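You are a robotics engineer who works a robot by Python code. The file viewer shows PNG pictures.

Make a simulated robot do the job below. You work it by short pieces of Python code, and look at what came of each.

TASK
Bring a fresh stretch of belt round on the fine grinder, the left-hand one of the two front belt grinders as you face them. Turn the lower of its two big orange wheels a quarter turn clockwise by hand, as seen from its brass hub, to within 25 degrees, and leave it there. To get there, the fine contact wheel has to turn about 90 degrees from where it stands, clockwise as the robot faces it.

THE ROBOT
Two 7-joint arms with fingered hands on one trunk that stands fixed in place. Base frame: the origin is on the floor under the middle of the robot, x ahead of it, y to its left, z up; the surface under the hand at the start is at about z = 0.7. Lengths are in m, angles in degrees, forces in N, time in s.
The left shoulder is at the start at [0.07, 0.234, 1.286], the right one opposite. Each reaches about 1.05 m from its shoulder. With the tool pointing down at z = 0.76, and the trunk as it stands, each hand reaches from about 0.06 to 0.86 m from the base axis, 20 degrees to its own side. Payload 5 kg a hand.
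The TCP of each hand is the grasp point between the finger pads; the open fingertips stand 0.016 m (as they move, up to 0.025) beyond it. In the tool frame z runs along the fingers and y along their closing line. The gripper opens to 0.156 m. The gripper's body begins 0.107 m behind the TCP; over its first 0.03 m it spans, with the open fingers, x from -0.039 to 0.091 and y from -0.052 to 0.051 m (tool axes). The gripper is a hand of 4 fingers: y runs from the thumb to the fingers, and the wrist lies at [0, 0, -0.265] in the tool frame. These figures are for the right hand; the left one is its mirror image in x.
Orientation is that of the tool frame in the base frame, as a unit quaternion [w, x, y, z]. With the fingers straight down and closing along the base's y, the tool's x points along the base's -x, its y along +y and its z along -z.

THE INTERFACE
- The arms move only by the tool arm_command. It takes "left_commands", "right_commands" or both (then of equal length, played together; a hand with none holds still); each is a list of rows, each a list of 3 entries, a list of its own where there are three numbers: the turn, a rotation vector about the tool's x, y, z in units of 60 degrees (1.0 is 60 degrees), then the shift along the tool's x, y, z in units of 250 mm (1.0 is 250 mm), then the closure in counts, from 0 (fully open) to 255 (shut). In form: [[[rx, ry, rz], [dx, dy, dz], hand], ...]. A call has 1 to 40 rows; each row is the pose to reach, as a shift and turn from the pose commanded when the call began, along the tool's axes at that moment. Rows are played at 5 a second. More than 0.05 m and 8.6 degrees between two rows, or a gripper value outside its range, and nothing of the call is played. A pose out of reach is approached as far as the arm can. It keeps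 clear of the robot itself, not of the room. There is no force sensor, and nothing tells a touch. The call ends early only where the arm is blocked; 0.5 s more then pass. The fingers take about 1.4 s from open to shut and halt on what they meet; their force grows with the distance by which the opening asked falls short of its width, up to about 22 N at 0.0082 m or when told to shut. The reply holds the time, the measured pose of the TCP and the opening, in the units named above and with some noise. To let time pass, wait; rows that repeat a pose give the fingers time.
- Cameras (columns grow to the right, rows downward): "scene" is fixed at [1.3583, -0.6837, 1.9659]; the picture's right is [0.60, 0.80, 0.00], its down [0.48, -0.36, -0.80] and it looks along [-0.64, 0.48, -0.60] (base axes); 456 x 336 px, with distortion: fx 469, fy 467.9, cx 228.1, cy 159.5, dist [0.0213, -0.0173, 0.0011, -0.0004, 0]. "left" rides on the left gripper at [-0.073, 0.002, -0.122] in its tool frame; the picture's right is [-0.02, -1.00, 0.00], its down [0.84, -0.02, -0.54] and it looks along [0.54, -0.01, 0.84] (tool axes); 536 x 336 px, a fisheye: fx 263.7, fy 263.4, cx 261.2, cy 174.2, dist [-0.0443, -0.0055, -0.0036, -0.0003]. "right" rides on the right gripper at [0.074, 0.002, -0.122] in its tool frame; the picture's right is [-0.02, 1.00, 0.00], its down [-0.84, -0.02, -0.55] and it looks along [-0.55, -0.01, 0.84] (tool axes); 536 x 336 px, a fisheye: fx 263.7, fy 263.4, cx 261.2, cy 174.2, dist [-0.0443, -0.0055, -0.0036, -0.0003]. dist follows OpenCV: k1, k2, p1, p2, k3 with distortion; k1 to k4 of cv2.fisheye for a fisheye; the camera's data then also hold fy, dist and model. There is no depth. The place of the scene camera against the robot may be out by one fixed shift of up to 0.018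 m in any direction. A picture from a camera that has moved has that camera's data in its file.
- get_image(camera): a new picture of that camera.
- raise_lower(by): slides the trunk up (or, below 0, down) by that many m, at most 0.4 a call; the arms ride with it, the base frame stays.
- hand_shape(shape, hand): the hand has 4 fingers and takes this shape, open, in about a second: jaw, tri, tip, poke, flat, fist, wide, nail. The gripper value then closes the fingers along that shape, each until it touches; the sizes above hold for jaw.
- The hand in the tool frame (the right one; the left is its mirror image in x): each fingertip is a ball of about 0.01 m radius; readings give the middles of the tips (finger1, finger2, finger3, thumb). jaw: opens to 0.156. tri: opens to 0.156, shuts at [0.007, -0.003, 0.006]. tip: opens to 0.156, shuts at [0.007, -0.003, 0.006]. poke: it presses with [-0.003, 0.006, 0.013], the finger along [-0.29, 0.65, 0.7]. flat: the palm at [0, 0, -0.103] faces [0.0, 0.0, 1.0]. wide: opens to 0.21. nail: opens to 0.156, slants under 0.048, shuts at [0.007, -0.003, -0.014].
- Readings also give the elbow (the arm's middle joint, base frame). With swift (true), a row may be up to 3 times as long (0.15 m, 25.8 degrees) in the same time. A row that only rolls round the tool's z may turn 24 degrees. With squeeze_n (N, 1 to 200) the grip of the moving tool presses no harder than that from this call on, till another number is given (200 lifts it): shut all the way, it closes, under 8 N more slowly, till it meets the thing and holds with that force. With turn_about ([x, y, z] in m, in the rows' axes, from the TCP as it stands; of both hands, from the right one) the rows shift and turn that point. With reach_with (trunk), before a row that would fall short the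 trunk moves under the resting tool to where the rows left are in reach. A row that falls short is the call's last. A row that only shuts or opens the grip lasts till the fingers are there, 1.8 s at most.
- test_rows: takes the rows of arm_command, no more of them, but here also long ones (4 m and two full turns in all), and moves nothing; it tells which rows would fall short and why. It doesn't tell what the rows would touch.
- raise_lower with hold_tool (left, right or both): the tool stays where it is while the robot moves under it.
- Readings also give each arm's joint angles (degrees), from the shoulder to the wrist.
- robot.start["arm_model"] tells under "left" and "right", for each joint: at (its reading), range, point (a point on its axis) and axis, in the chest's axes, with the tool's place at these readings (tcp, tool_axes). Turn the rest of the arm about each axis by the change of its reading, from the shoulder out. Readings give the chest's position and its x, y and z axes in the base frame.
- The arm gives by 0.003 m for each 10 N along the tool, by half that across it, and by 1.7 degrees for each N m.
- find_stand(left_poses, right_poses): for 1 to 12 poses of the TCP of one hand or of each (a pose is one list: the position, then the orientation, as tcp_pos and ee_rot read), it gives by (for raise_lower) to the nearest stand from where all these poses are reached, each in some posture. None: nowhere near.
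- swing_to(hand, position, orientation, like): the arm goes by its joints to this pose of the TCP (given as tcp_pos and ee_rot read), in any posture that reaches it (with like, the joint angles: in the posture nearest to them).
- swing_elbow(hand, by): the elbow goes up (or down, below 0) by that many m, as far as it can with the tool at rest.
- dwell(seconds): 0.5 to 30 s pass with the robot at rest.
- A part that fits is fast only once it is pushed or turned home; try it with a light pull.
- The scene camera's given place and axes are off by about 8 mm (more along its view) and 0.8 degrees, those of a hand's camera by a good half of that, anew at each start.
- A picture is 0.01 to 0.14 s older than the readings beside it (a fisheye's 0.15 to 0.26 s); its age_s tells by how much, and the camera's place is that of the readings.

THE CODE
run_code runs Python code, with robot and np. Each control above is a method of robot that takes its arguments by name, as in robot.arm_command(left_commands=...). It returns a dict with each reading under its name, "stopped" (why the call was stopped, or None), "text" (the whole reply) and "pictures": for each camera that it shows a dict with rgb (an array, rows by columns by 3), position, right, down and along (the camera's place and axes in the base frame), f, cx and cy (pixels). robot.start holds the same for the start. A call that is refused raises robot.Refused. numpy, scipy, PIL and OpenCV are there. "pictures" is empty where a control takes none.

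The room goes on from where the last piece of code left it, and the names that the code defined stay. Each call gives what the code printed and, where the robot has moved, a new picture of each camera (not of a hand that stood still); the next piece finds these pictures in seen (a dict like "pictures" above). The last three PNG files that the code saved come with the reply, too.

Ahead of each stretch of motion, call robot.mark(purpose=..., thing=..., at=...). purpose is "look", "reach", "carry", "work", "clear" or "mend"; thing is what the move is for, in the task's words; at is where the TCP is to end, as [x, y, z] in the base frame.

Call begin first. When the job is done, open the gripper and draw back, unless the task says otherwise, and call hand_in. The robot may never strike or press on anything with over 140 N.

Request:
begin()

```text
The code runs in /workdir/runs/start0.
time_s: 0.0
left_tcp_pos: [0.5079, 0.1683, 1.4868]
left_ee_rot: [0.001, -0.001, 1.0, 0.001]
left_finger_gap: 0.156
left_shape: jaw
left_fingertips: [[-0.0221, 0.0876, 0.0059], [0.0224, 0.088, 0.0064], [0.0218, -0.0882, 0.0058], [-0.0225, -0.0877, 0.007]]
left_joint angles: [-23.1, 146.7, 53.7, 72.7, -42.1, 113.3, -58.5]
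left_elbow: [0.2095, 0.4054, 1.5622]
right_tcp_pos: [0.4497, -0.2893, 1.3935]
right_ee_rot: [-0.001, 0.001, 1.0, 0.0]
right_finger_gap: 0.1559
right_shape: jaw
right_fingertips: [[0.0221, 0.087, 0.006], [-0.0223, 0.0866, 0.0056], [-0.0221, -0.0864, 0.0061], [0.022, -0.0871, 0.0058]]
right_joint angles: [6.8, 139.0, 15.2, 98.3, -37.4, 100.0, 107.2]
right_elbow: [0.0696, -0.4577, 1.5576]
trunk travel left (down, up): [-0.671, 0.269]
chest position: [-0.0002, -0.0001, 1.2866]
chest axes: [[1.0, 0.0002, -0.0001], [-0.0002, 1.0, 0.0001], [0.0001, -0.0001, 1.0]]
at 0 s; pictures: scene, right, left
```

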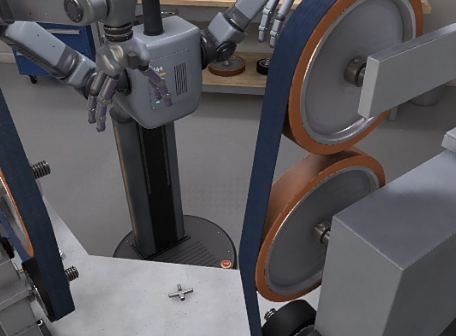

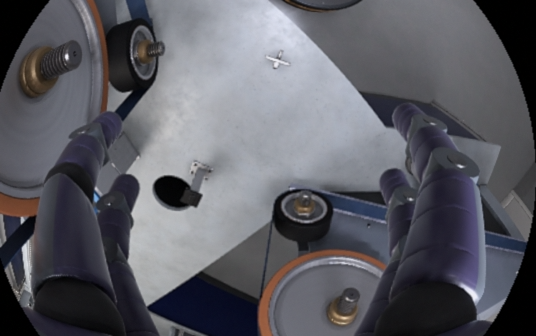

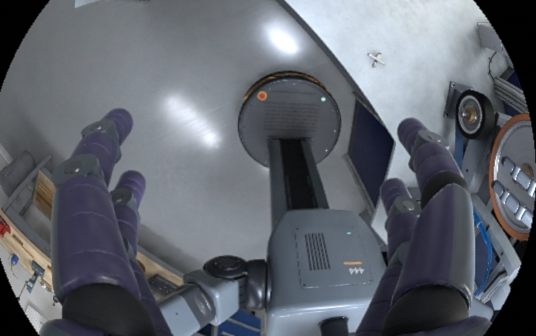

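```python
import numpy as np, cv2
from PIL import Image
print(robot.start.keys())
for k,v in robot.start.items():
    if k not in('pictures','text'): print(k,v)
for n,p in robot.start['pictures'].items():
    print(n,{k:v for k,v in p.items() if k!='rgb'})
    im=Image.fromarray(p['rgb']); im.resize((im.width*3,im.height*3),Image.LANCZOS).save(f'{n}0.png')
```

```text
dict_keys(['stopped', 'text', 'time_s', 'left_tcp_pos', 'left_ee_rot', 'left_finger_gap', 'left_shape', 'left_fingertips', 'left_joint angles', 'left_elbow', 'right_tcp_pos', 'right_ee_rot', 'right_finger_gap', 'right_shape', 'right_fingertips', 'right_joint angles', 'right_elbow', 'trunk travel left (down, up)', 'chest position', 'chest axes', 'pictures', 'arm_model'])
stopped None
time_s 0.0
left_tcp_pos [0.5079, 0.1683, 1.4868]
left_ee_rot [0.001, -0.001, 1.0, 0.001]
left_finger_gap 0.156
left_shape jaw
left_fingertips [[-0.0221, 0.0876, 0.0059], [0.0224, 0.088, 0.0064], [0.0218, -0.0882, 0.0058], [-0.0225, -0.0877, 0.007]]
left_joint angles [-23.1, 146.7, 53.7, 72.7, -42.1, 113.3, -58.5]
left_elbow [0.2095, 0.4054, 1.5622]
right_tcp_pos [0.4497, -0.2893, 1.3935]
right_ee_rot [-0.001, 0.001, 1.0, 0.0]
right_finger_gap 0.1559
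right_shape jaw
right_fingertips [[0.0221, 0.087, 0.006], [-0.0223, 0.0866, 0.0056], [-0.0221, -0.0864, 0.0061], [0.022, -0.0871, 0.0058]]
right_joint angles [6.8, 139.0, 15.2, 98.3, -37.4, 100.0, 107.2]
right_elbow [0.0696, -0.4577, 1.5576]
trunk travel left (down, up) [-0.671, 0.269]
chest position [-0.0002, -0.0001, 1.2866]
chest axes [[1.0, 0.0002, -0.0001], [-0.0002, 1.0, 0.0001], [0.0001, -0.0001, 1.0]]
arm_model {'left': {'at': [-23.09, 146.68, 53.69, 72.69, -42.07, 113.26, -58.46], 'range': [[-66.0, 170.0], [-23.0, 147.0], [-147.0, 147.0], [2.0, 144.0], [-164.0, 164.0], [-115.0, 115.0], [-172.0, 172.0]], 'point': [[0.0698, 0.1571, 0.0001], [0.0698, 0.2337, 0.0001], [0.1044, 0.2916, 0.0811], [0.2086, 0.4046, 0.2759], [0.3177, 0.3636, 0.3518], [0.5074, 0.168, 0.4656], [0.5075, 0.1679, 0.4106]], 'axis': [[0.0, -1.0, 0.0001], [0.9199, 0.0, -0.3921], [-0.3276, -0.5494, -0.7686], [0.6138, 0.4947, -0.6153], [-0.7833, 0.4794, -0.3959], [0.522, 0.8529, 0.0], [-0.0009, 0.0005, 1.0]], 'slides': [False, False, False, False, False, False, False], 'tcp': [0.5077, 0.1678, 0.201], 'tool_axes': [[-1.0, -0.0013, -0.0009], [-0.0013, 1.0, -0.0005], [0.0009, -0.0005, -1.0]]}, 'right': {'at': [6.81, 138.95, 15.17, 98.27, -37.42, 99.99, 107.2], 'range': [[-66.0, 170.0], [-23.0, 147.0], [-147.0, 147.0], [2.0, 144.0], [-164.0, 164.0], [-115.0, 115.0], [-172.0, 172.0]], 'point': [[0.0698, -0.1569, 0.0001], [0.0698, -0.2335, 0.0001], [0.0604, -0.3027, 0.079], [0.0692, -0.4578, 0.2726], [0.1979, -0.439, 0.3219], [0.4484, -0.2909, 0.372], [0.4485, -0.2908, 0.317]], 'axis': [[0.0, -1.0, 0.0001], [-0.9929, 0.0, -0.1187], [-0.0895, -0.6567, 0.7489], [-0.3352, 0.7279, 0.5982], [0.941, 0.2899, 0.1745], [-0.2944, 0.9557, -0.0001], [0.001, 0.0002, -1.0]], 'slides': [False, False, False, False, False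, False, False], 'tcp': [0.4487, -0.2908, 0.1074], 'tool_axes': [[-1.0, 0.0015, -0.001], [0.0015, 1.0, 0.0002], [0.001, 0.0002, -1.0]]}}
scene {'position': array([ 1.3583, -0.6837,  1.9659]), 'right': array([0.6, 0.8, 0. ]), 'down': array([ 0.4789, -0.3591, -0.8011]), 'along': array([-0.6409,  0.4806, -0.5986]), 'f': 469.0, 'cx': 228.1, 'cy': 159.5, 'fy': 467.9, 'dist': array([ 0.0213, -0.0173,  0.0011, -0.0004,  0.    ]), 'model': 'radial', 'age_s': 0.072}
right {'position': array([ 0.375 , -0.2882,  1.514 ]), 'right': array([2.440e-02, 9.997e-01, 2.000e-04]), 'down': array([ 0.8381, -0.0206,  0.5451]), 'along': array([ 0.5451, -0.0131, -0.8383]), 'f': 263.7, 'cx': 261.2, 'cy': 174.2, 'fy': 263.4, 'dist': array([-0.0443, -0.0055, -0.0036, -0.0003]), 'model': 'fisheye', 'age_s': 0.212}
left {'position': array([0.5825, 0.1691, 1.6088]), 'right': array([ 0.0244, -0.9997,  0.0011]), 'down': array([-0.8393, -0.0198,  0.5435]), 'along': array([-0.5433, -0.0142, -0.8394]), 'f': 263.7, 'cx': 261.2, 'cy': 174.2, 'fy': 263.4, 'dist': array([-0.0443, -0.0055, -0.0036, -0.0003]), 'model': 'fisheye', 'age_s': 0.221}
at 0 s; pictures: scene0.png, right0.png, left0.png
```

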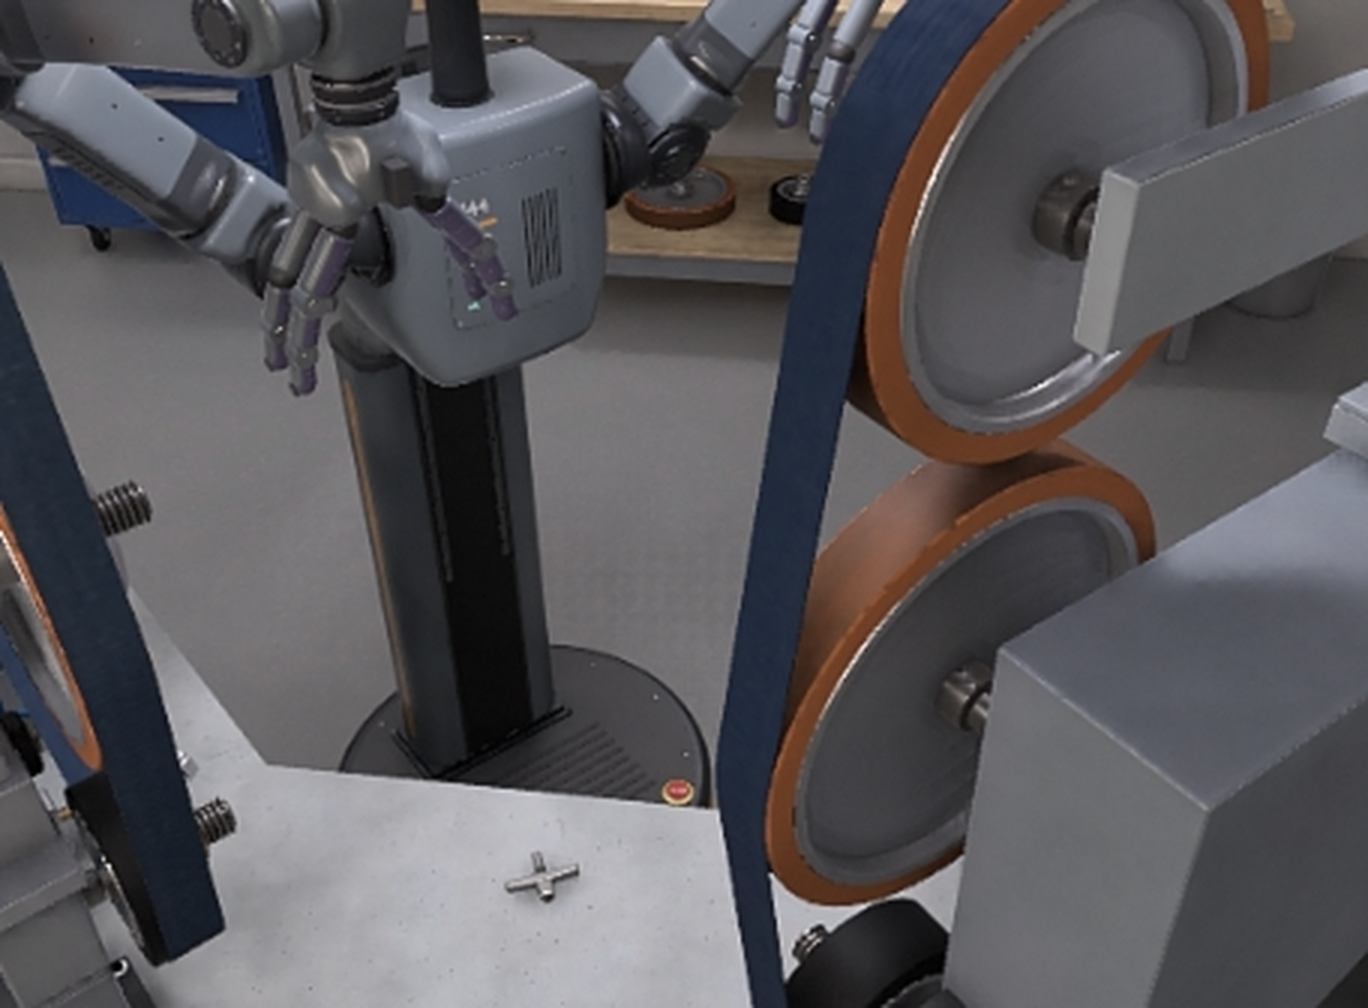

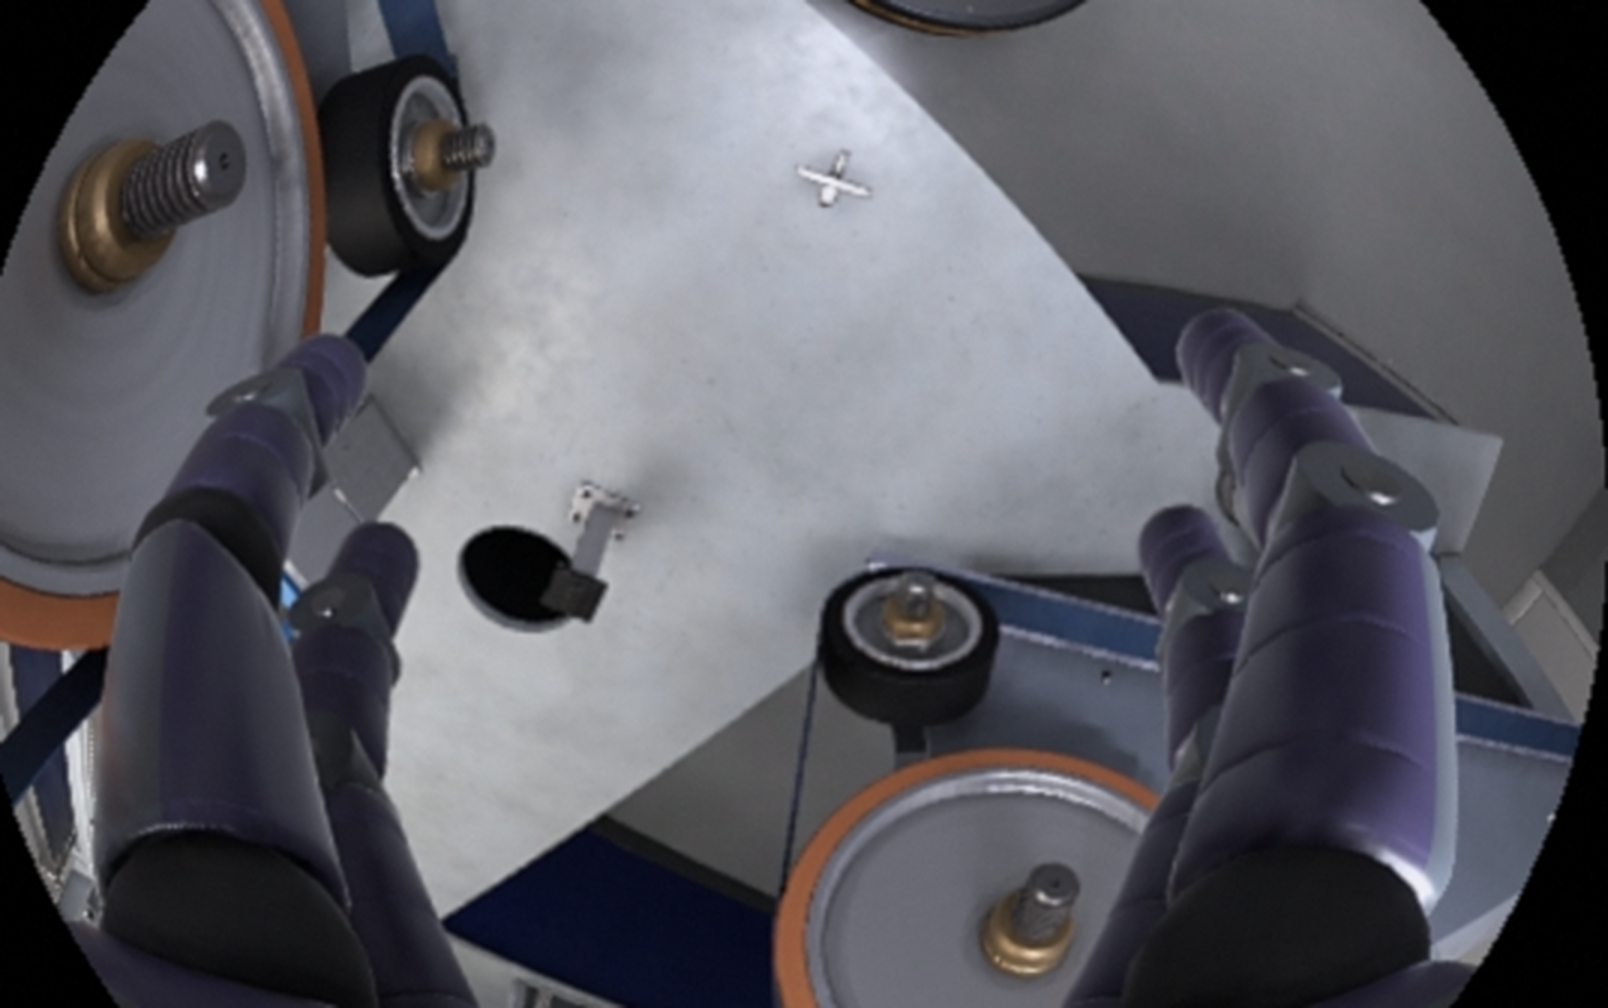

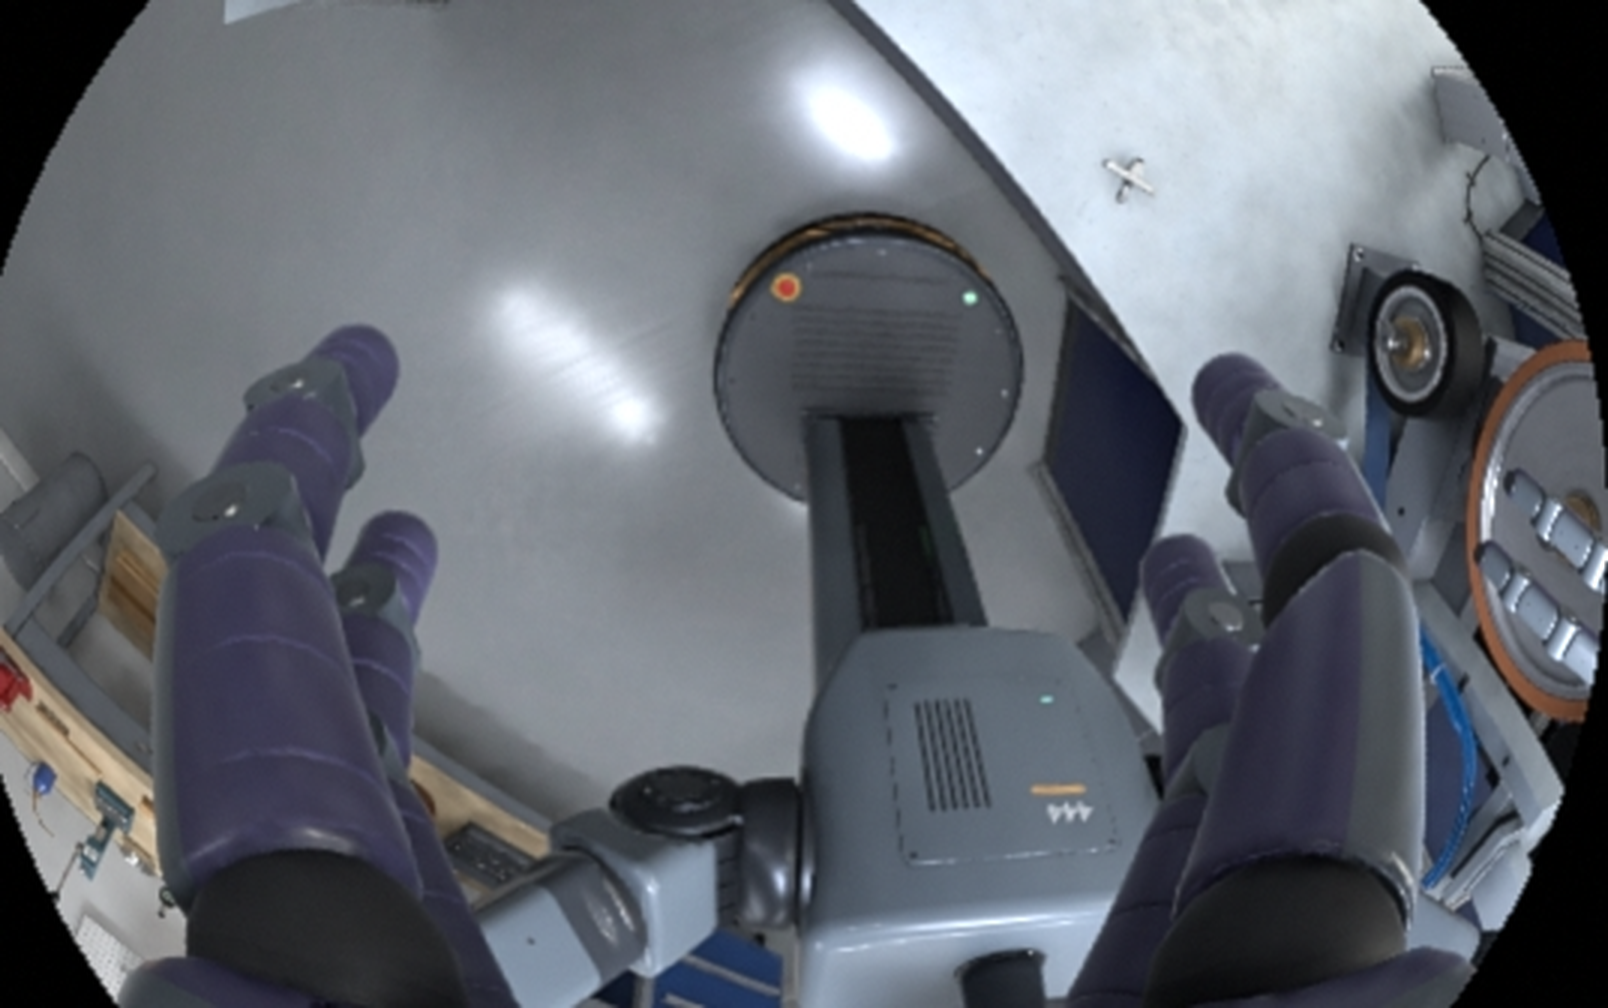

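```python
from scipy.spatial.transform import Rotation as R
from scipy.optimize import least_squares
def Kof(p): return np.array([[p['f'],0,p['cx']],[0,p['fy'],p['cy']],[0,0,1.]])
def Rof(p):
    M=np.array([p['right'],p['down'],p['along']]).T
    u,s,vt=np.linalg.svd(M); return u@vt
def ray(p,uv):
    uv=np.atleast_2d(np.array(uv,float))
    if p['model']=='fisheye':
        x=(uv[:,0]-p['cx'])/p['f']; y=(uv[:,1]-p['cy'])/p['fy']
        td=np.hypot(x,y); t=td.copy(); k=p['dist']
        for _ in range(30):
            f=t*(1+k[0]*t**2+k[1]*t**4+k[2]*t**6+k[3]*t**8)-td
            df=1+3*k[0]*t**2+5*k[1]*t**4+7*k[2]*t**6+9*k[3]*t**8
            t=t-f/df
        s=np.sin(t)/np.maximum(td,1e-9)
        d=np.c_[x*s,y*s,np.cos(t)]
    else:
        n=cv2.undistortPoints(uv.reshape(-1,1,2),Kof(p),np.array(p['dist'])).reshape(-1,2)
        d=np.c_[n,np.ones(len(n))]; d/=np.linalg.norm(d,axis=1)[:,None]
    d=d@Rof(p).T
    return d[0] if len(d)==1 else d
def proj(p,X):
    X=np.atleast_2d(np.array(X,float)); c=(X-p['position'])@Rof(p)
    if p['model']=='fisheye':
        r=np.hypot(c[:,0],c[:,1]); t=np.arctan2(r,c[:,2]); k=p['dist']
        td=t*(1+k[0]*t**2+k[1]*t**4+k[2]*t**6+k[3]*t**8)
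        uv=np.c_[p['cx']+p['f']*td*c[:,0]/np.maximum(r,1e-9),p['cy']+p['fy']*td*c[:,1]/np.maximum(r,1e-9)]
        uv[t>1.45]=np.nan
    else:
        uv=cv2.projectPoints(c.reshape(-1,1,3),np.zeros(3),np.zeros(3),Kof(p),np.array(p['dist']))[0].reshape(-1,2)
        uv[c[:,2]<0.05]=np.nan
    return uv[0] if len(uv)==1 else uv
def tri(*obs):
    A=np.zeros((3,3));b=np.zeros(3)
    for p,uv in obs:
        d=ray(p,uv);M=np.eye(3)-np.outer(d,d);A+=M;b+=M@p['position']
    X=np.linalg.solve(A,b)
    return X.round(4),[np.round(proj(p,X)-np.array(uv),1) for p,uv in obs]
P0=robot.start['pictures'];S0,R0,L0=P0['scene'],P0['right'],P0['left']
def u3(x,y): return ((x+.5)/3-.5,(y+.5)/3-.5)
print('cross',tri((S0,u3(542,880)),(R0,u3(833,183)),(L0,u3(1129,177))))
print('front black tip',tri((S0,u3(805,942)),(R0,u3(917,585))))
print('right black tip',tri((S0,u3(228,815)),(R0,u3(483,143)),(L0,u3(1390,340))))
print('right orange tip',tri((S0,u3(143,502)),(R0,u3(220,160))))
print('table corner',tri((S0,u3(265,765)),(R0,u3(700,-100)),(L0,u3(1185,425))))
def crop(p,x0,y0,x1,y1,s,name,pts=None,gain=1):
    im=Image.fromarray(np.clip(p['rgb'][y0:y1,x0:x1].astype(float)*gain,0,255).astype(np.uint8)).resize(((x1-x0)*s,(y1-y0)*s),Image.BICUBIC)
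    a=np.array(im)
    for x in range((x0//10+1)*10,x1,10):
        X=int((x-x0+.5)*s); cv2.line(a,(X,0),(X,8),(255,255,0),1)
        if x%20==0: cv2.putText(a,str(x),(X-12,20),0,.4,(255,255,0),1)
    for y in range((y0//10+1)*10,y1,10):
        Y=int((y-y0+.5)*s); cv2.line(a,(0,Y),(8,Y),(255,255,0),1)
        if y%20==0: cv2.putText(a,str(y),(10,Y+4),0,.4,(255,255,0),1)
    if pts is not None:
        for q,c in pts:
            for u in np.atleast_2d(q):
                if np.all(np.isfinite(u)): cv2.circle(a,(int((u[0]-x0+.5)*s),int((u[1]-y0+.5)*s)),1,c,-1)
    Image.fromarray(a).save(name)
crop(S0,230,120,420,336,5,'a.png',gain=1.4)
crop(R0,240,170,440,336,6,'b.png',gain=1.3)
```

```text
cross (array([ 0.4991, -0.2398,  0.7141]), [array([-2.1,  0.4]), array([0.9, 2.9]), array([-1.2,  1.4])])
front black tip (array([ 0.8345, -0.1682,  0.9231]), [array([-1.7,  1.1]), array([1.7, 0.6])])
right black tip (array([ 0.4139, -0.5121,  0.9432]), [array([-3.1, -1.4]), array([0.4, 3.9]), array([-2. ,  0.2])])
right orange tip (array([ 0.3696, -0.4941,  1.2691]), [array([-1.2, -0.6]), array([2.1, 0.6])])
table corner (array([ 0.1752, -0.388 ,  0.715 ]), [array([ 5.1, -1.4]), array([-8. ,  0.8]), array([-1.7,  0.8])])
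at 0 s; pictures: a.png, b.png
```

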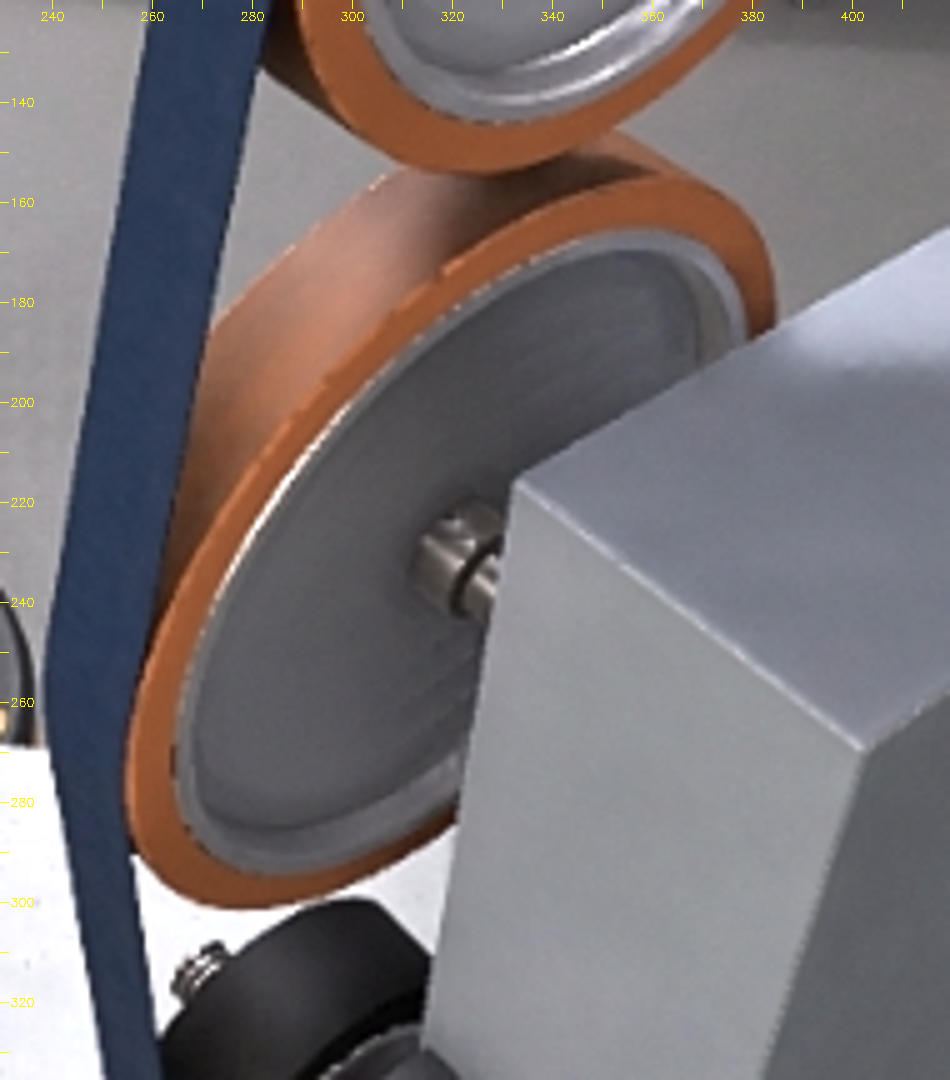

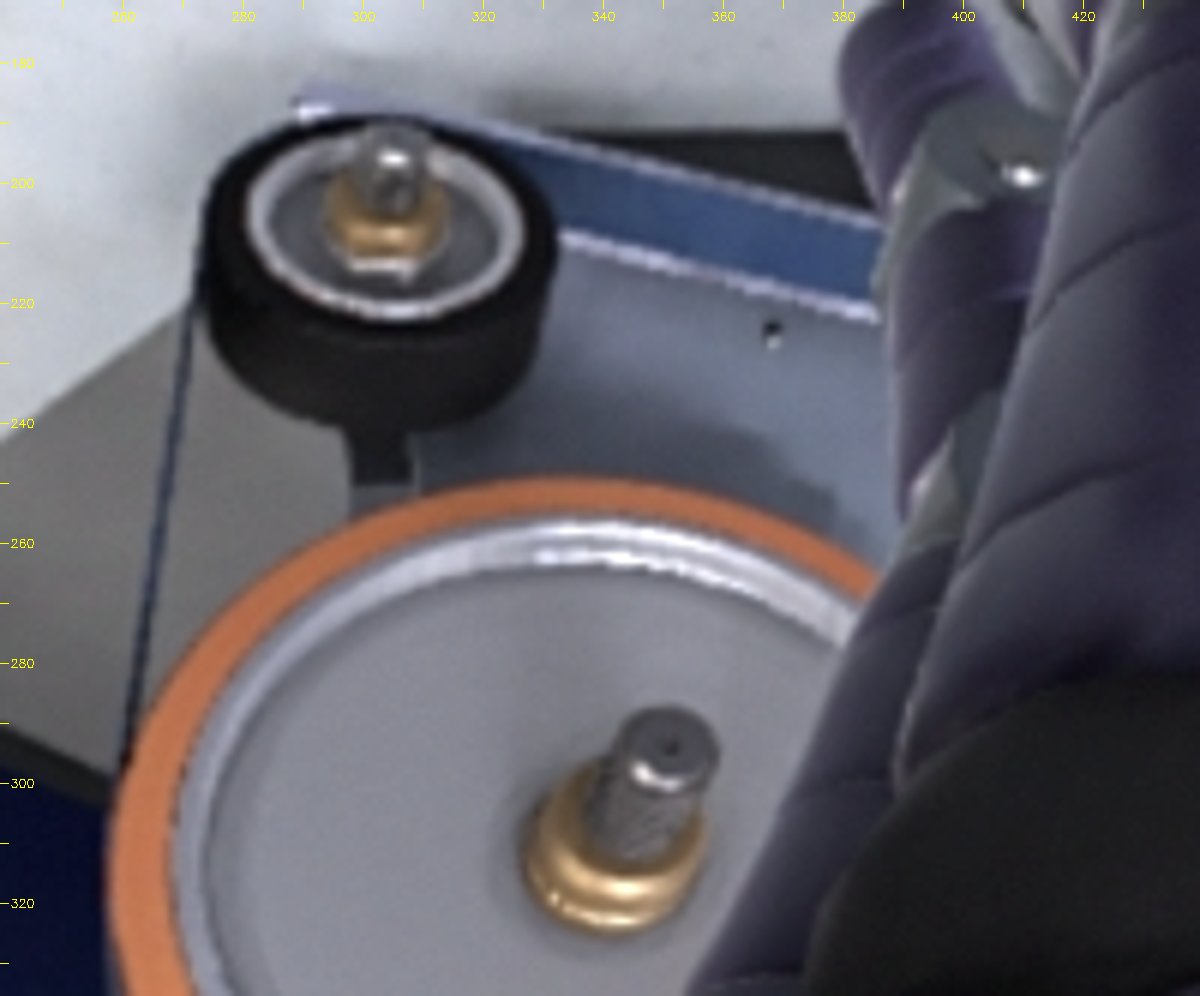

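```python
def cs(l,s,x0,y0): return (np.array(l,float)+.5)/s-.5+[x0,y0]
sb=cs([(125,790),(135,850),(165,885),(240,908),(330,889),(400,855),(450,822),(775,310),(765,240),(730,197),(660,175),(580,190),(500,228),(440,272),(330,375),(250,470),(170,600),(140,680)],5,230,120)
sf=cs([(215,330),(290,250),(380,178)],5,230,120)
sbi=cs([(175,780),(200,850),(270,876),(350,858),(455,800),(748,335),(725,265),(650,228),(550,250),(450,310),(350,400),(270,505),(200,640)],5,230,120)
rf=cs([(108,900),(112,820),(135,740),(200,640),(300,548),(420,495),(570,475),(720,495),(820,540),(880,580),(120,990)],6,240,170)
rfi=cs([(170,880),(185,770),(250,665),(350,575),(470,528),(590,515),(720,535),(860,600)],6,240,170)
def axis(az,el=0): return np.array([np.cos(az)*np.cos(el),np.sin(az)*np.cos(el),np.sin(el)])
def circ(c,n,r,N=360):
    a=np.cross([0,0,1],n);a/=np.linalg.norm(a);b=np.cross(n,a);t=np.linspace(0,2*np.pi,N)
    return c+r*(np.outer(np.cos(t),a)+np.outer(np.sin(t),b))
def cres(p,uv,c,n,r):
    q=proj(p,circ(c,n,r,720)); q=q[np.isfinite(q).all(1)]
    out=[]
    for u in uv:
        d=np.linalg.norm(q-u,axis=1);i=min(max(d.argmin(),1),len(q)-2);t=q[i+1]-q[i-1];t/=np.linalg.norm(t)
        e=u-q[i];out.append(t[0]*e[1]-t[1]*e[0])
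    return np.array(out)
def res(x):
    c=x[:3];n=axis(x[3]);r,ri,w=x[4:7]
    return np.r_[cres(S0,sb,c+n*w,n,r),cres(S0,sf,c,n,r),cres(S0,sbi,c+n*w,n,ri),cres(R0,rf,c,n,r),cres(R0,rfi,c,n,ri)]
s=least_squares(res,[.87,-.1,1.2,0,.18,.16,.06],diff_step=1e-4,x_scale=.01)
print(s.x,np.degrees(s.x[3]),np.round(s.fun,1))
x=s.x;c=x[:3];n=axis(x[3]);r,ri,w=x[4:7]
for p,nm,bx,sc in((S0,'a.png',(200,0,456,336),4),(R0,'b.png',(240,170,440,336),6)):
    crop(p,*bx,sc,nm,pts=[(proj(p,circ(c,n,r)),(0,255,0)),(proj(p,circ(c+n*w,n,r)),(255,0,0)),(proj(p,c+np.outer(np.linspace(-.1,.1,21),n)),(0,255,255))],gain=1.3)
```

```text
[ 0.88343365 -0.12319977  1.27362872 -0.00706839  0.18177547  0.16056423
  0.05103584] -0.4049890260830564 [-0.8 -1.1 -2.7 -3.2 -2.5 -1.8 -1.5  0.7  1.   0.4  0.3  0.2  0.3 -0.2
 -0.5 -0.   0.5  0.2 -1.7 -1.3 -0.7 -2.  -1.8 -1.5 -1.1 -0.2  2.   1.
 -0.5 -0.8 -0.8 -0.5 -1.  -1.3 -1.5 -1.9 -2.1 -1.6 -2.4 -2.1 -1.2 -0.3
  1.4  2.4 -1.7 -1.4 -2.  -1.2 -1.8 -1.3 -0.7  0.1  0.7]
at 0 s; pictures: a.png, b.png
```

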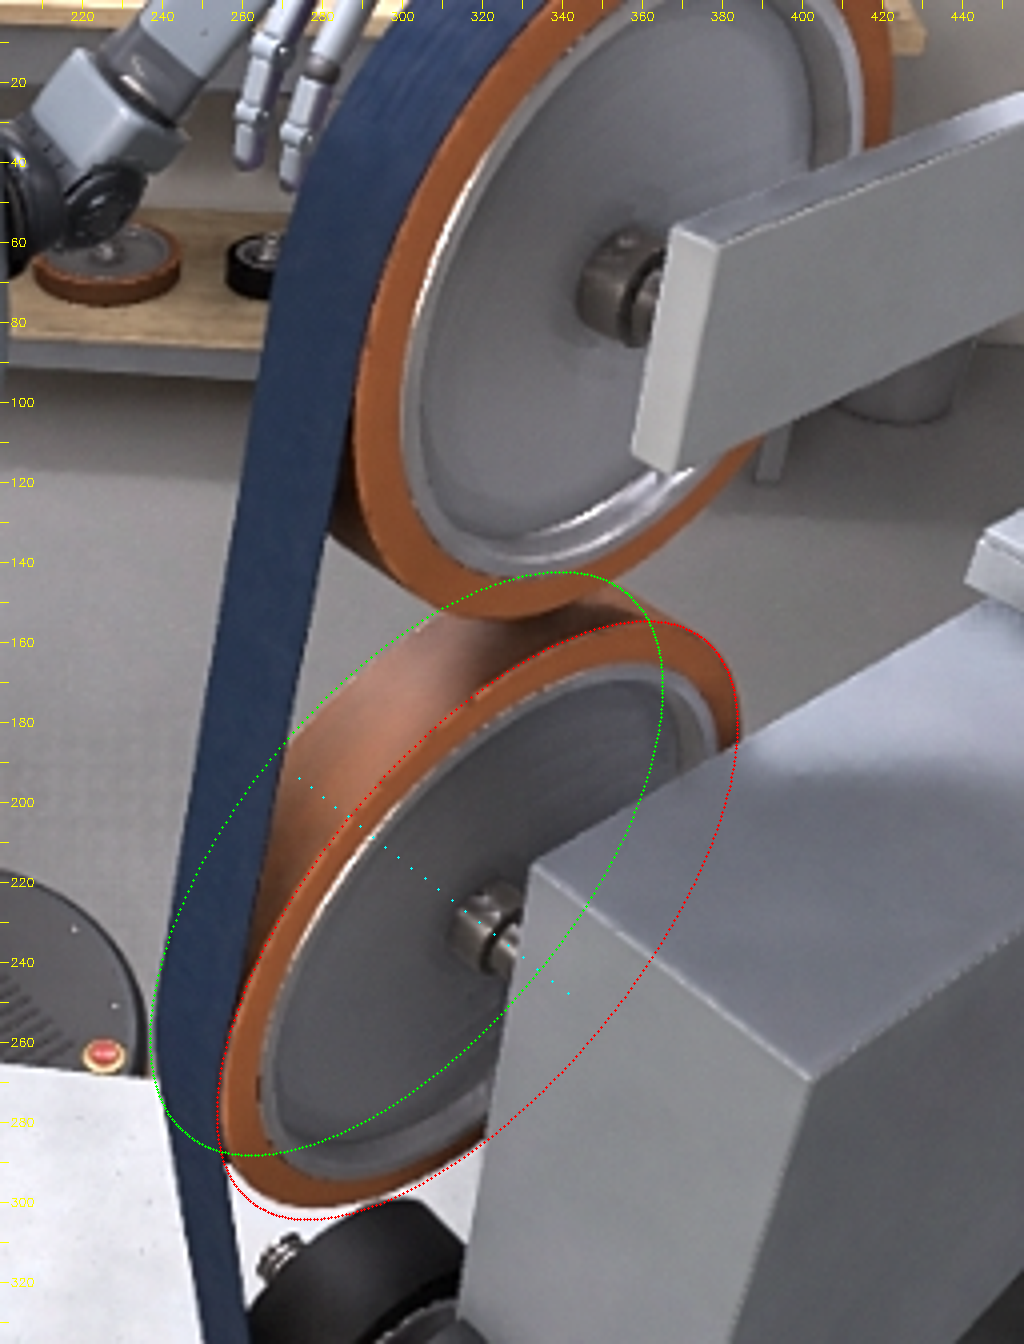

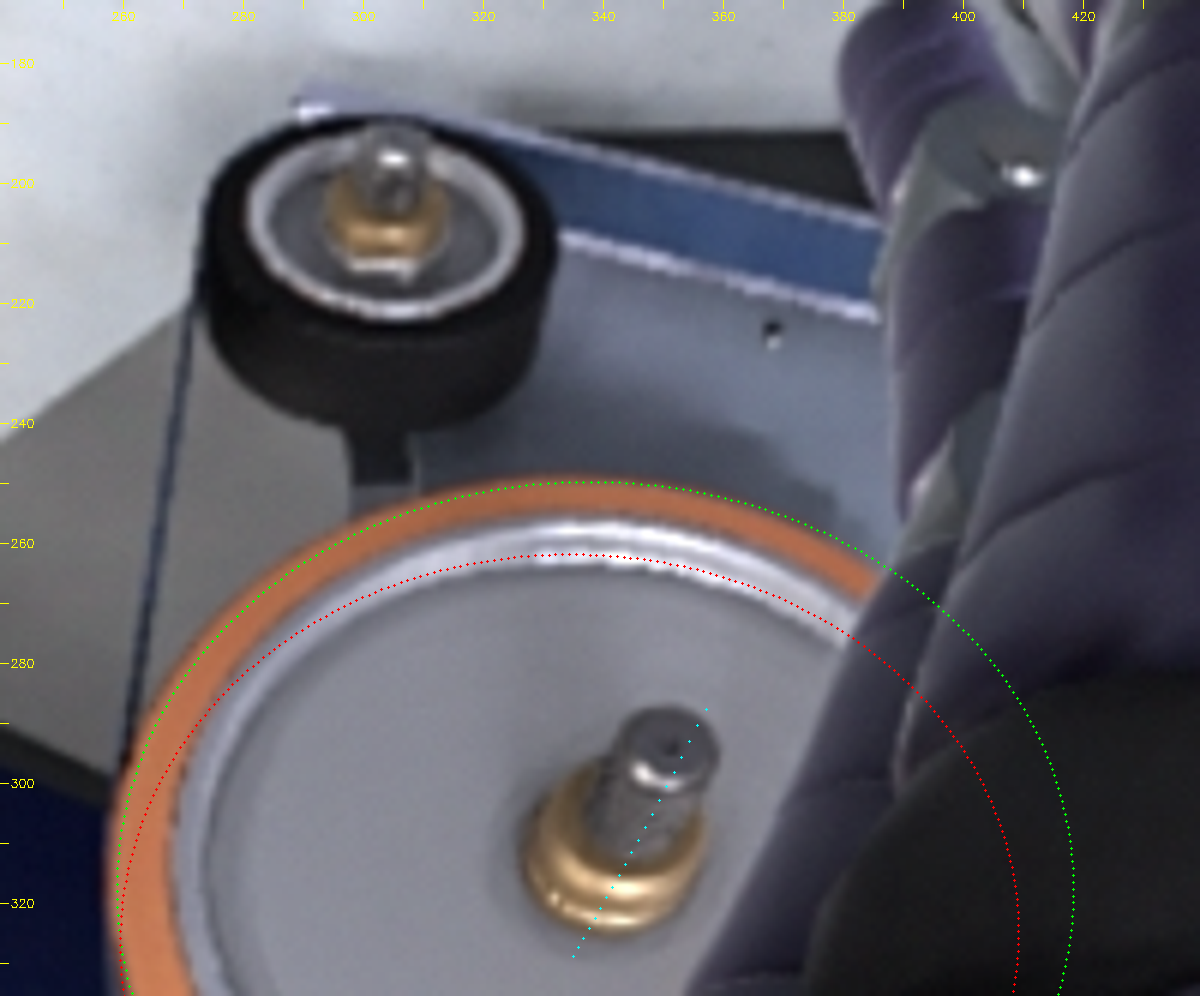

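```python
def avg(cam,N=12):
    ps=[robot.get_image(camera=cam)['pictures'][cam] for _ in range(N)]
    p=dict(ps[-1]);p['rgb']=np.mean([q['rgb'].astype(float) for q in ps],0)
    for k in('position','right','down','along'): p[k]=np.mean([q[k] for q in ps],0)
    return p
SA=avg('scene');RA=avg('right');LA=avg('left')
crop(SA,295,205,345,255,18,'a.png',gain=1.8)
crop(SA,330,45,380,95,18,'b.png',gain=1.8)
crop(RA,0,0,180,230,5,'c.png',gain=1.4)
```

```text
at 0 s; pictures: a.png, b.png, c.png
```

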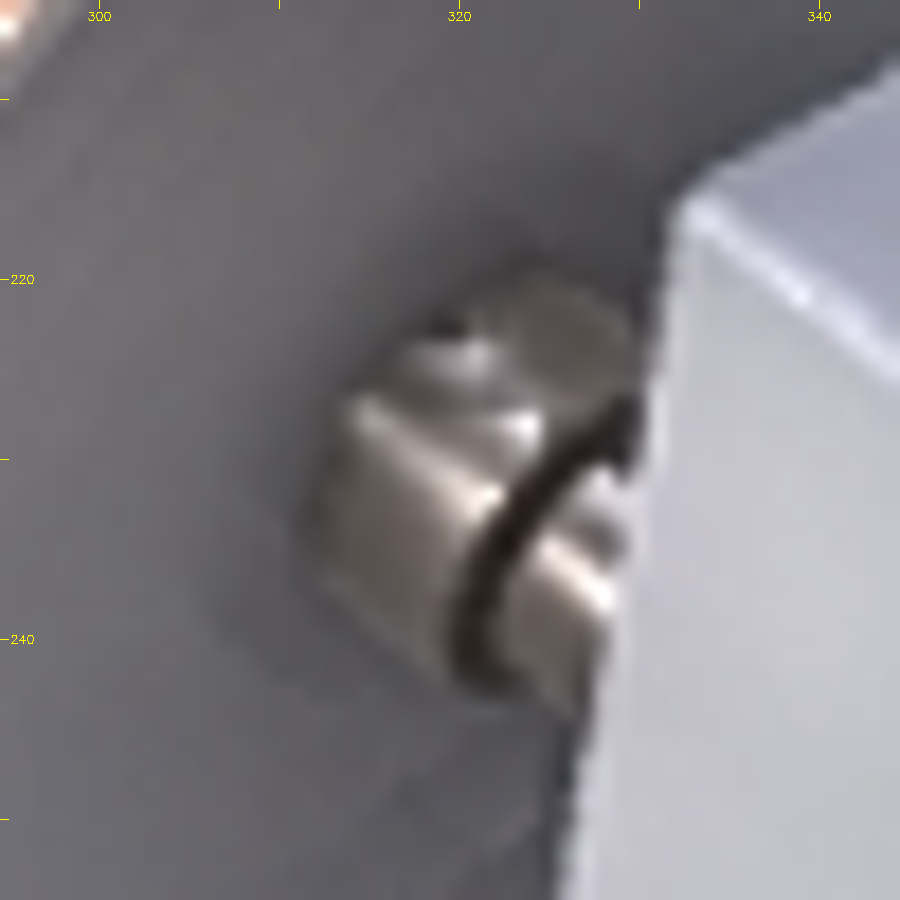

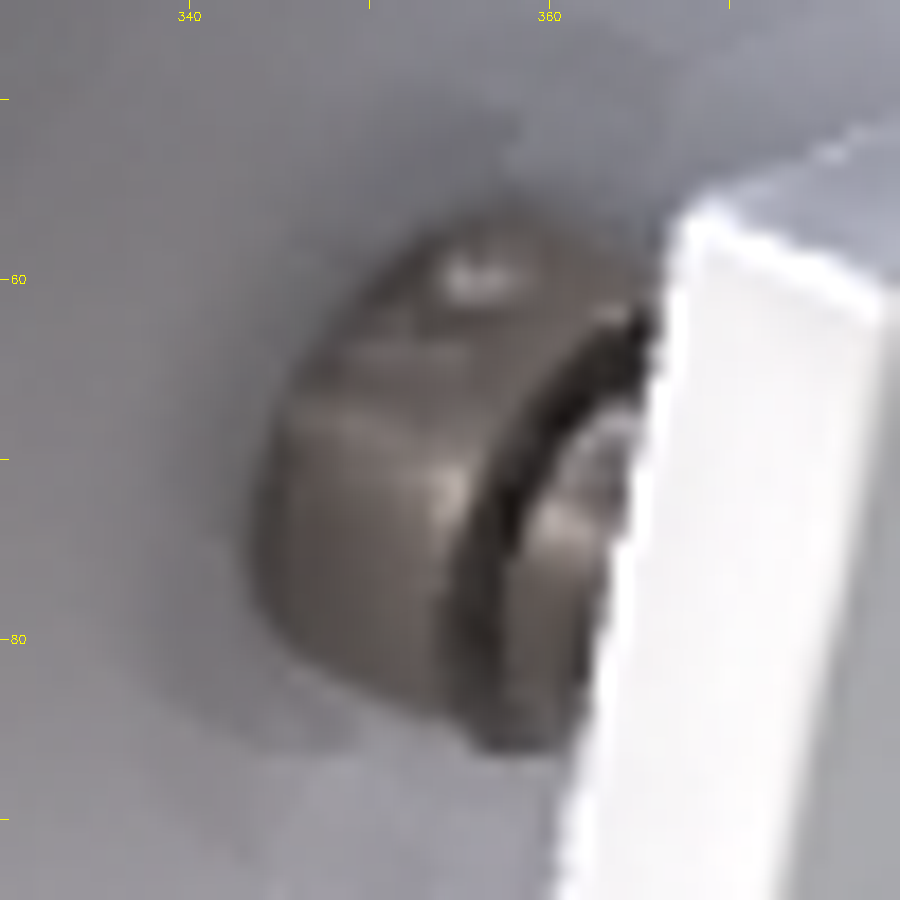

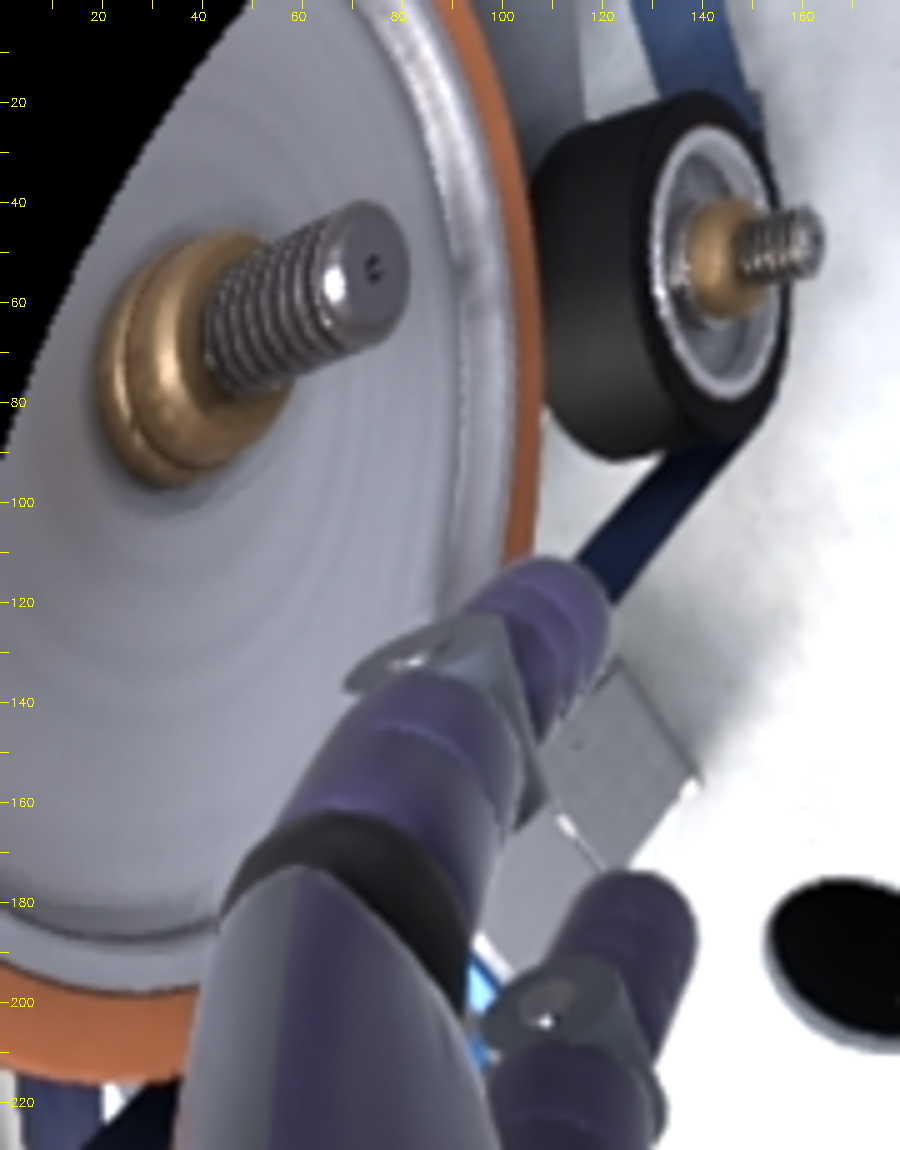

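```python
from scipy.spatial.transform import Slerp
def qR(q): return R.from_quat([q[1],q[2],q[3],q[0]])
def Rq(r): q=r.as_quat(); return [q[3],q[0],q[1],q[2]]
cmd={'p':np.array(robot.start['left_tcp_pos']),'r':qR(robot.start['left_ee_rot'])}
def mkrows(poses,base=None):
    b=base or cmd; rows=[]
    for p,r,g in poses:
        rows.append([list(np.degrees((b['r'].inv()*r).as_rotvec())/60),list(b['r'].inv().apply(np.array(p)-b['p'])/.25),float(g)])
    return rows
def steps(poses):
    ps=[(cmd['p'],cmd['r'],0)]+list(poses)
    return max(np.linalg.norm(a[0]-b[0]) for a,b in zip(ps,ps[1:])),max(np.degrees((a[1].inv()*b[1]).magnitude()) for a,b in zip(ps,ps[1:]))
def ease(N):
    t=np.arange(1,N+1)/N; return .35*t+.65*(1-np.cos(np.pi*t))/2
def line(p0,r0,p1,r1,N,g0=0,g1=0):
    sl=Slerp([0,1],R.concatenate([r0,r1]))
    return [(p0+(np.array(p1)-p0)*s,sl(min(s,1)),g0+(g1-g0)*s) for s in ease(N)]
RF=R.from_matrix(np.array([[0,0,-1],[0,1,0],[1,0,0]]).T)
def rollX(d): return R.from_rotvec([np.radians(d),0,0])
C=np.array([.883,-.123,1.274])
W1=np.array([.68,0,1.25]);r1=rollX(-45)*RF
path=line(cmd['p'],cmd['r'],W1,r1,18)
print(steps(path))
print(robot.test_rows(left_commands=mkrows(path))['text'])
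def rim(phi,rad=.165,dx=0): return C+np.array([dx,rad*np.cos(np.radians(phi)),rad*np.sin(np.radians(phi))])
arc=[(rim(f),rollX(f)*RF,0) for f in np.linspace(-45,45,13)]
print(robot.test_rows(left_commands=mkrows(path+arc))['text'])
hub=[(C,rollX(f)*RF,0) for f in np.linspace(-45,45,13)]
print(robot.test_rows(left_commands=mkrows(path+hub))['text'])
```

```text
(np.float64(0.025622042095094194), np.float64(7.460705701120095))
left hand would fall short: row 18 (row 18: joint 1, 2, 5 at its end (1 is at the shoulder); short by 0.003 m and 1.0 degrees; another posture of the arm reaches the last pose; with reach_with the robot looks for a place from which the rows are in reach)
left fingertips at the last pose, as now bent (base frame): [[0.686, 0.076, 1.203], [0.685, 0.045, 1.172], [0.686, -0.079, 1.297], [0.686, -0.048, 1.328]]
left hand would fall short: row 18, 19, 20, 21, 22, 23, 24, 25, 26, 27, 28, 29, 30, 31 (row 18: joint 1, 2, 5 at its end (1 is at the shoulder); short by 0.003 m and 1.0 degrees; another posture of the arm reaches the last pose; with reach_with the robot looks for a place from which the rows are in reach)
left fingertips at the last pose, as now bent (base frame): [[0.889, 0.039, 1.468], [0.889, 0.07, 1.437], [0.889, -0.054, 1.313], [0.889, -0.085, 1.344]]
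left hand would fall short: row 18, 19, 20, 21, 22, 23, 24, 25, 26, 27, 28, 29, 30, 31 (row 18: joint 1, 2, 5 at its end (1 is at the shoulder); short by 0.003 m and 1.0 degrees; another posture of the arm reaches the last pose; with reach_with the robot looks for a place from which the rows are in reach)
left fingertips at the last pose, as now bent (base frame): [[0.889, -0.077, 1.352], [0.889, -0.046, 1.32], [0.888, -0.171, 1.196], [0.888, -0.202, 1.228]]
at 0 s; pictures: scene
```

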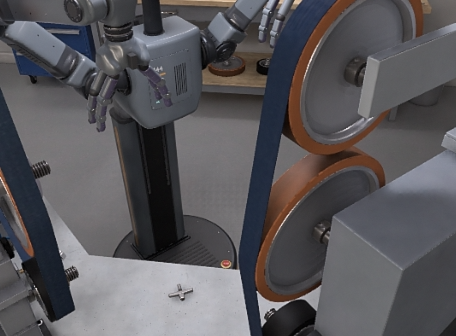

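```python
AM=robot.start['arm_model'];CH=np.array([0,0,1.2866])
def fk(side,q,full=False,ch=None):
    m=AM[side];Rm=np.eye(3);t=np.zeros(3);pts=[]
    for i in range(7):
        a=np.array(m['axis'][i]);a=a/np.linalg.norm(a);p=np.array(m['point'][i])
        pts.append(Rm@p+t)
        Ri=R.from_rotvec(a*np.radians(q[i]-m['at'][i])).as_matrix()
        t=t+Rm@(p-Ri@p);Rm=Rm@Ri
    ch=CH if ch is None else ch
    P=Rm@np.array(m['tcp'])+t+ch;O=R.from_matrix(Rm@np.array(m['tool_axes']).T)
    return (P,O,np.array(pts)+ch) if full else (P,O)
def ik(side,p,r,q0,w=1e-4,qref=None):
    rg=np.array(AM[side]['range']);qref=np.array(q0 if qref is None else qref,float)
    def f(q):
        P,O=fk(side,q);return np.r_[(P-p)*10,(O.inv()*r).as_rotvec()*2,w*(q-qref)]
    s=least_squares(f,np.clip(q0,rg[:,0]+1,rg[:,1]-1),bounds=(rg[:,0],rg[:,1]))
    return s.x,np.linalg.norm(s.fun[:6])
rng=np.random.default_rng(0)
for side in('left','right'):
    rg=np.array(AM[side]['range']);print(side,AM[side]['at'])
    sols=[]
    for k in range(14):
        q,e=ik(side,rim(-45),rollX(-45)*RF,rng.uniform(rg[:,0],rg[:,1]) if k else np.array(AM[side]['at']))
        if e<.01: print(k,q.round(0),fk(side,q,True)[2][3].round(2))
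```

```text
left [-23.09, 146.68, 53.69, 72.69, -42.07, 113.26, -58.46]
1 [ 66.  25. -69.  90. 164.  60.  34.] [0.38 0.35 1.16]
2 [  27.  -14.  -23.   78.  -59.  -32. -172.] [0.25 0.14 1.  ]
3 [  27.  -14.  -23.   78.  -58.  -32. -172.] [0.25 0.14 1.  ]
8 [  67.   24.  -85.   83.  -25.  -59. -126.] [0.38 0.35 1.16]
9 [  61.   22.  -78.   82.  -29.  -58. -131.] [0.37 0.34 1.13]
10 [ 23. -23.  -4.  92. 151.  27. -39.] [0.23 0.09 1.  ]
11 [  85.   24. -109.   84.  -14.  -63. -111.] [0.4  0.35 1.25]
12 [ 115.    7. -132.   84. -164.   63.   81.] [0.4  0.25 1.42]
right [6.81, 138.95, 15.17, 98.27, -37.42, 99.99, 107.2]
4 [ 23. -22.  -3.  93. 154.  26.  48.] [ 0.23 -0.1   1.  ]
5 [ 33.   2. -38.  81. -49. -41. -70.] [ 0.29 -0.22  1.01]
6 [ 114.   10. -147.   89.    6.  -63.    8.] [ 0.4  -0.28  1.41]
7 [ 24. -17.  -7.  93. 152.  30.  57.] [ 0.24 -0.13  0.99]
8 [ 24. -23. -14.  79. -60. -25. -93.] [ 0.23 -0.09  1.01]
at 0 s; pictures: none, as the robot has not moved
```

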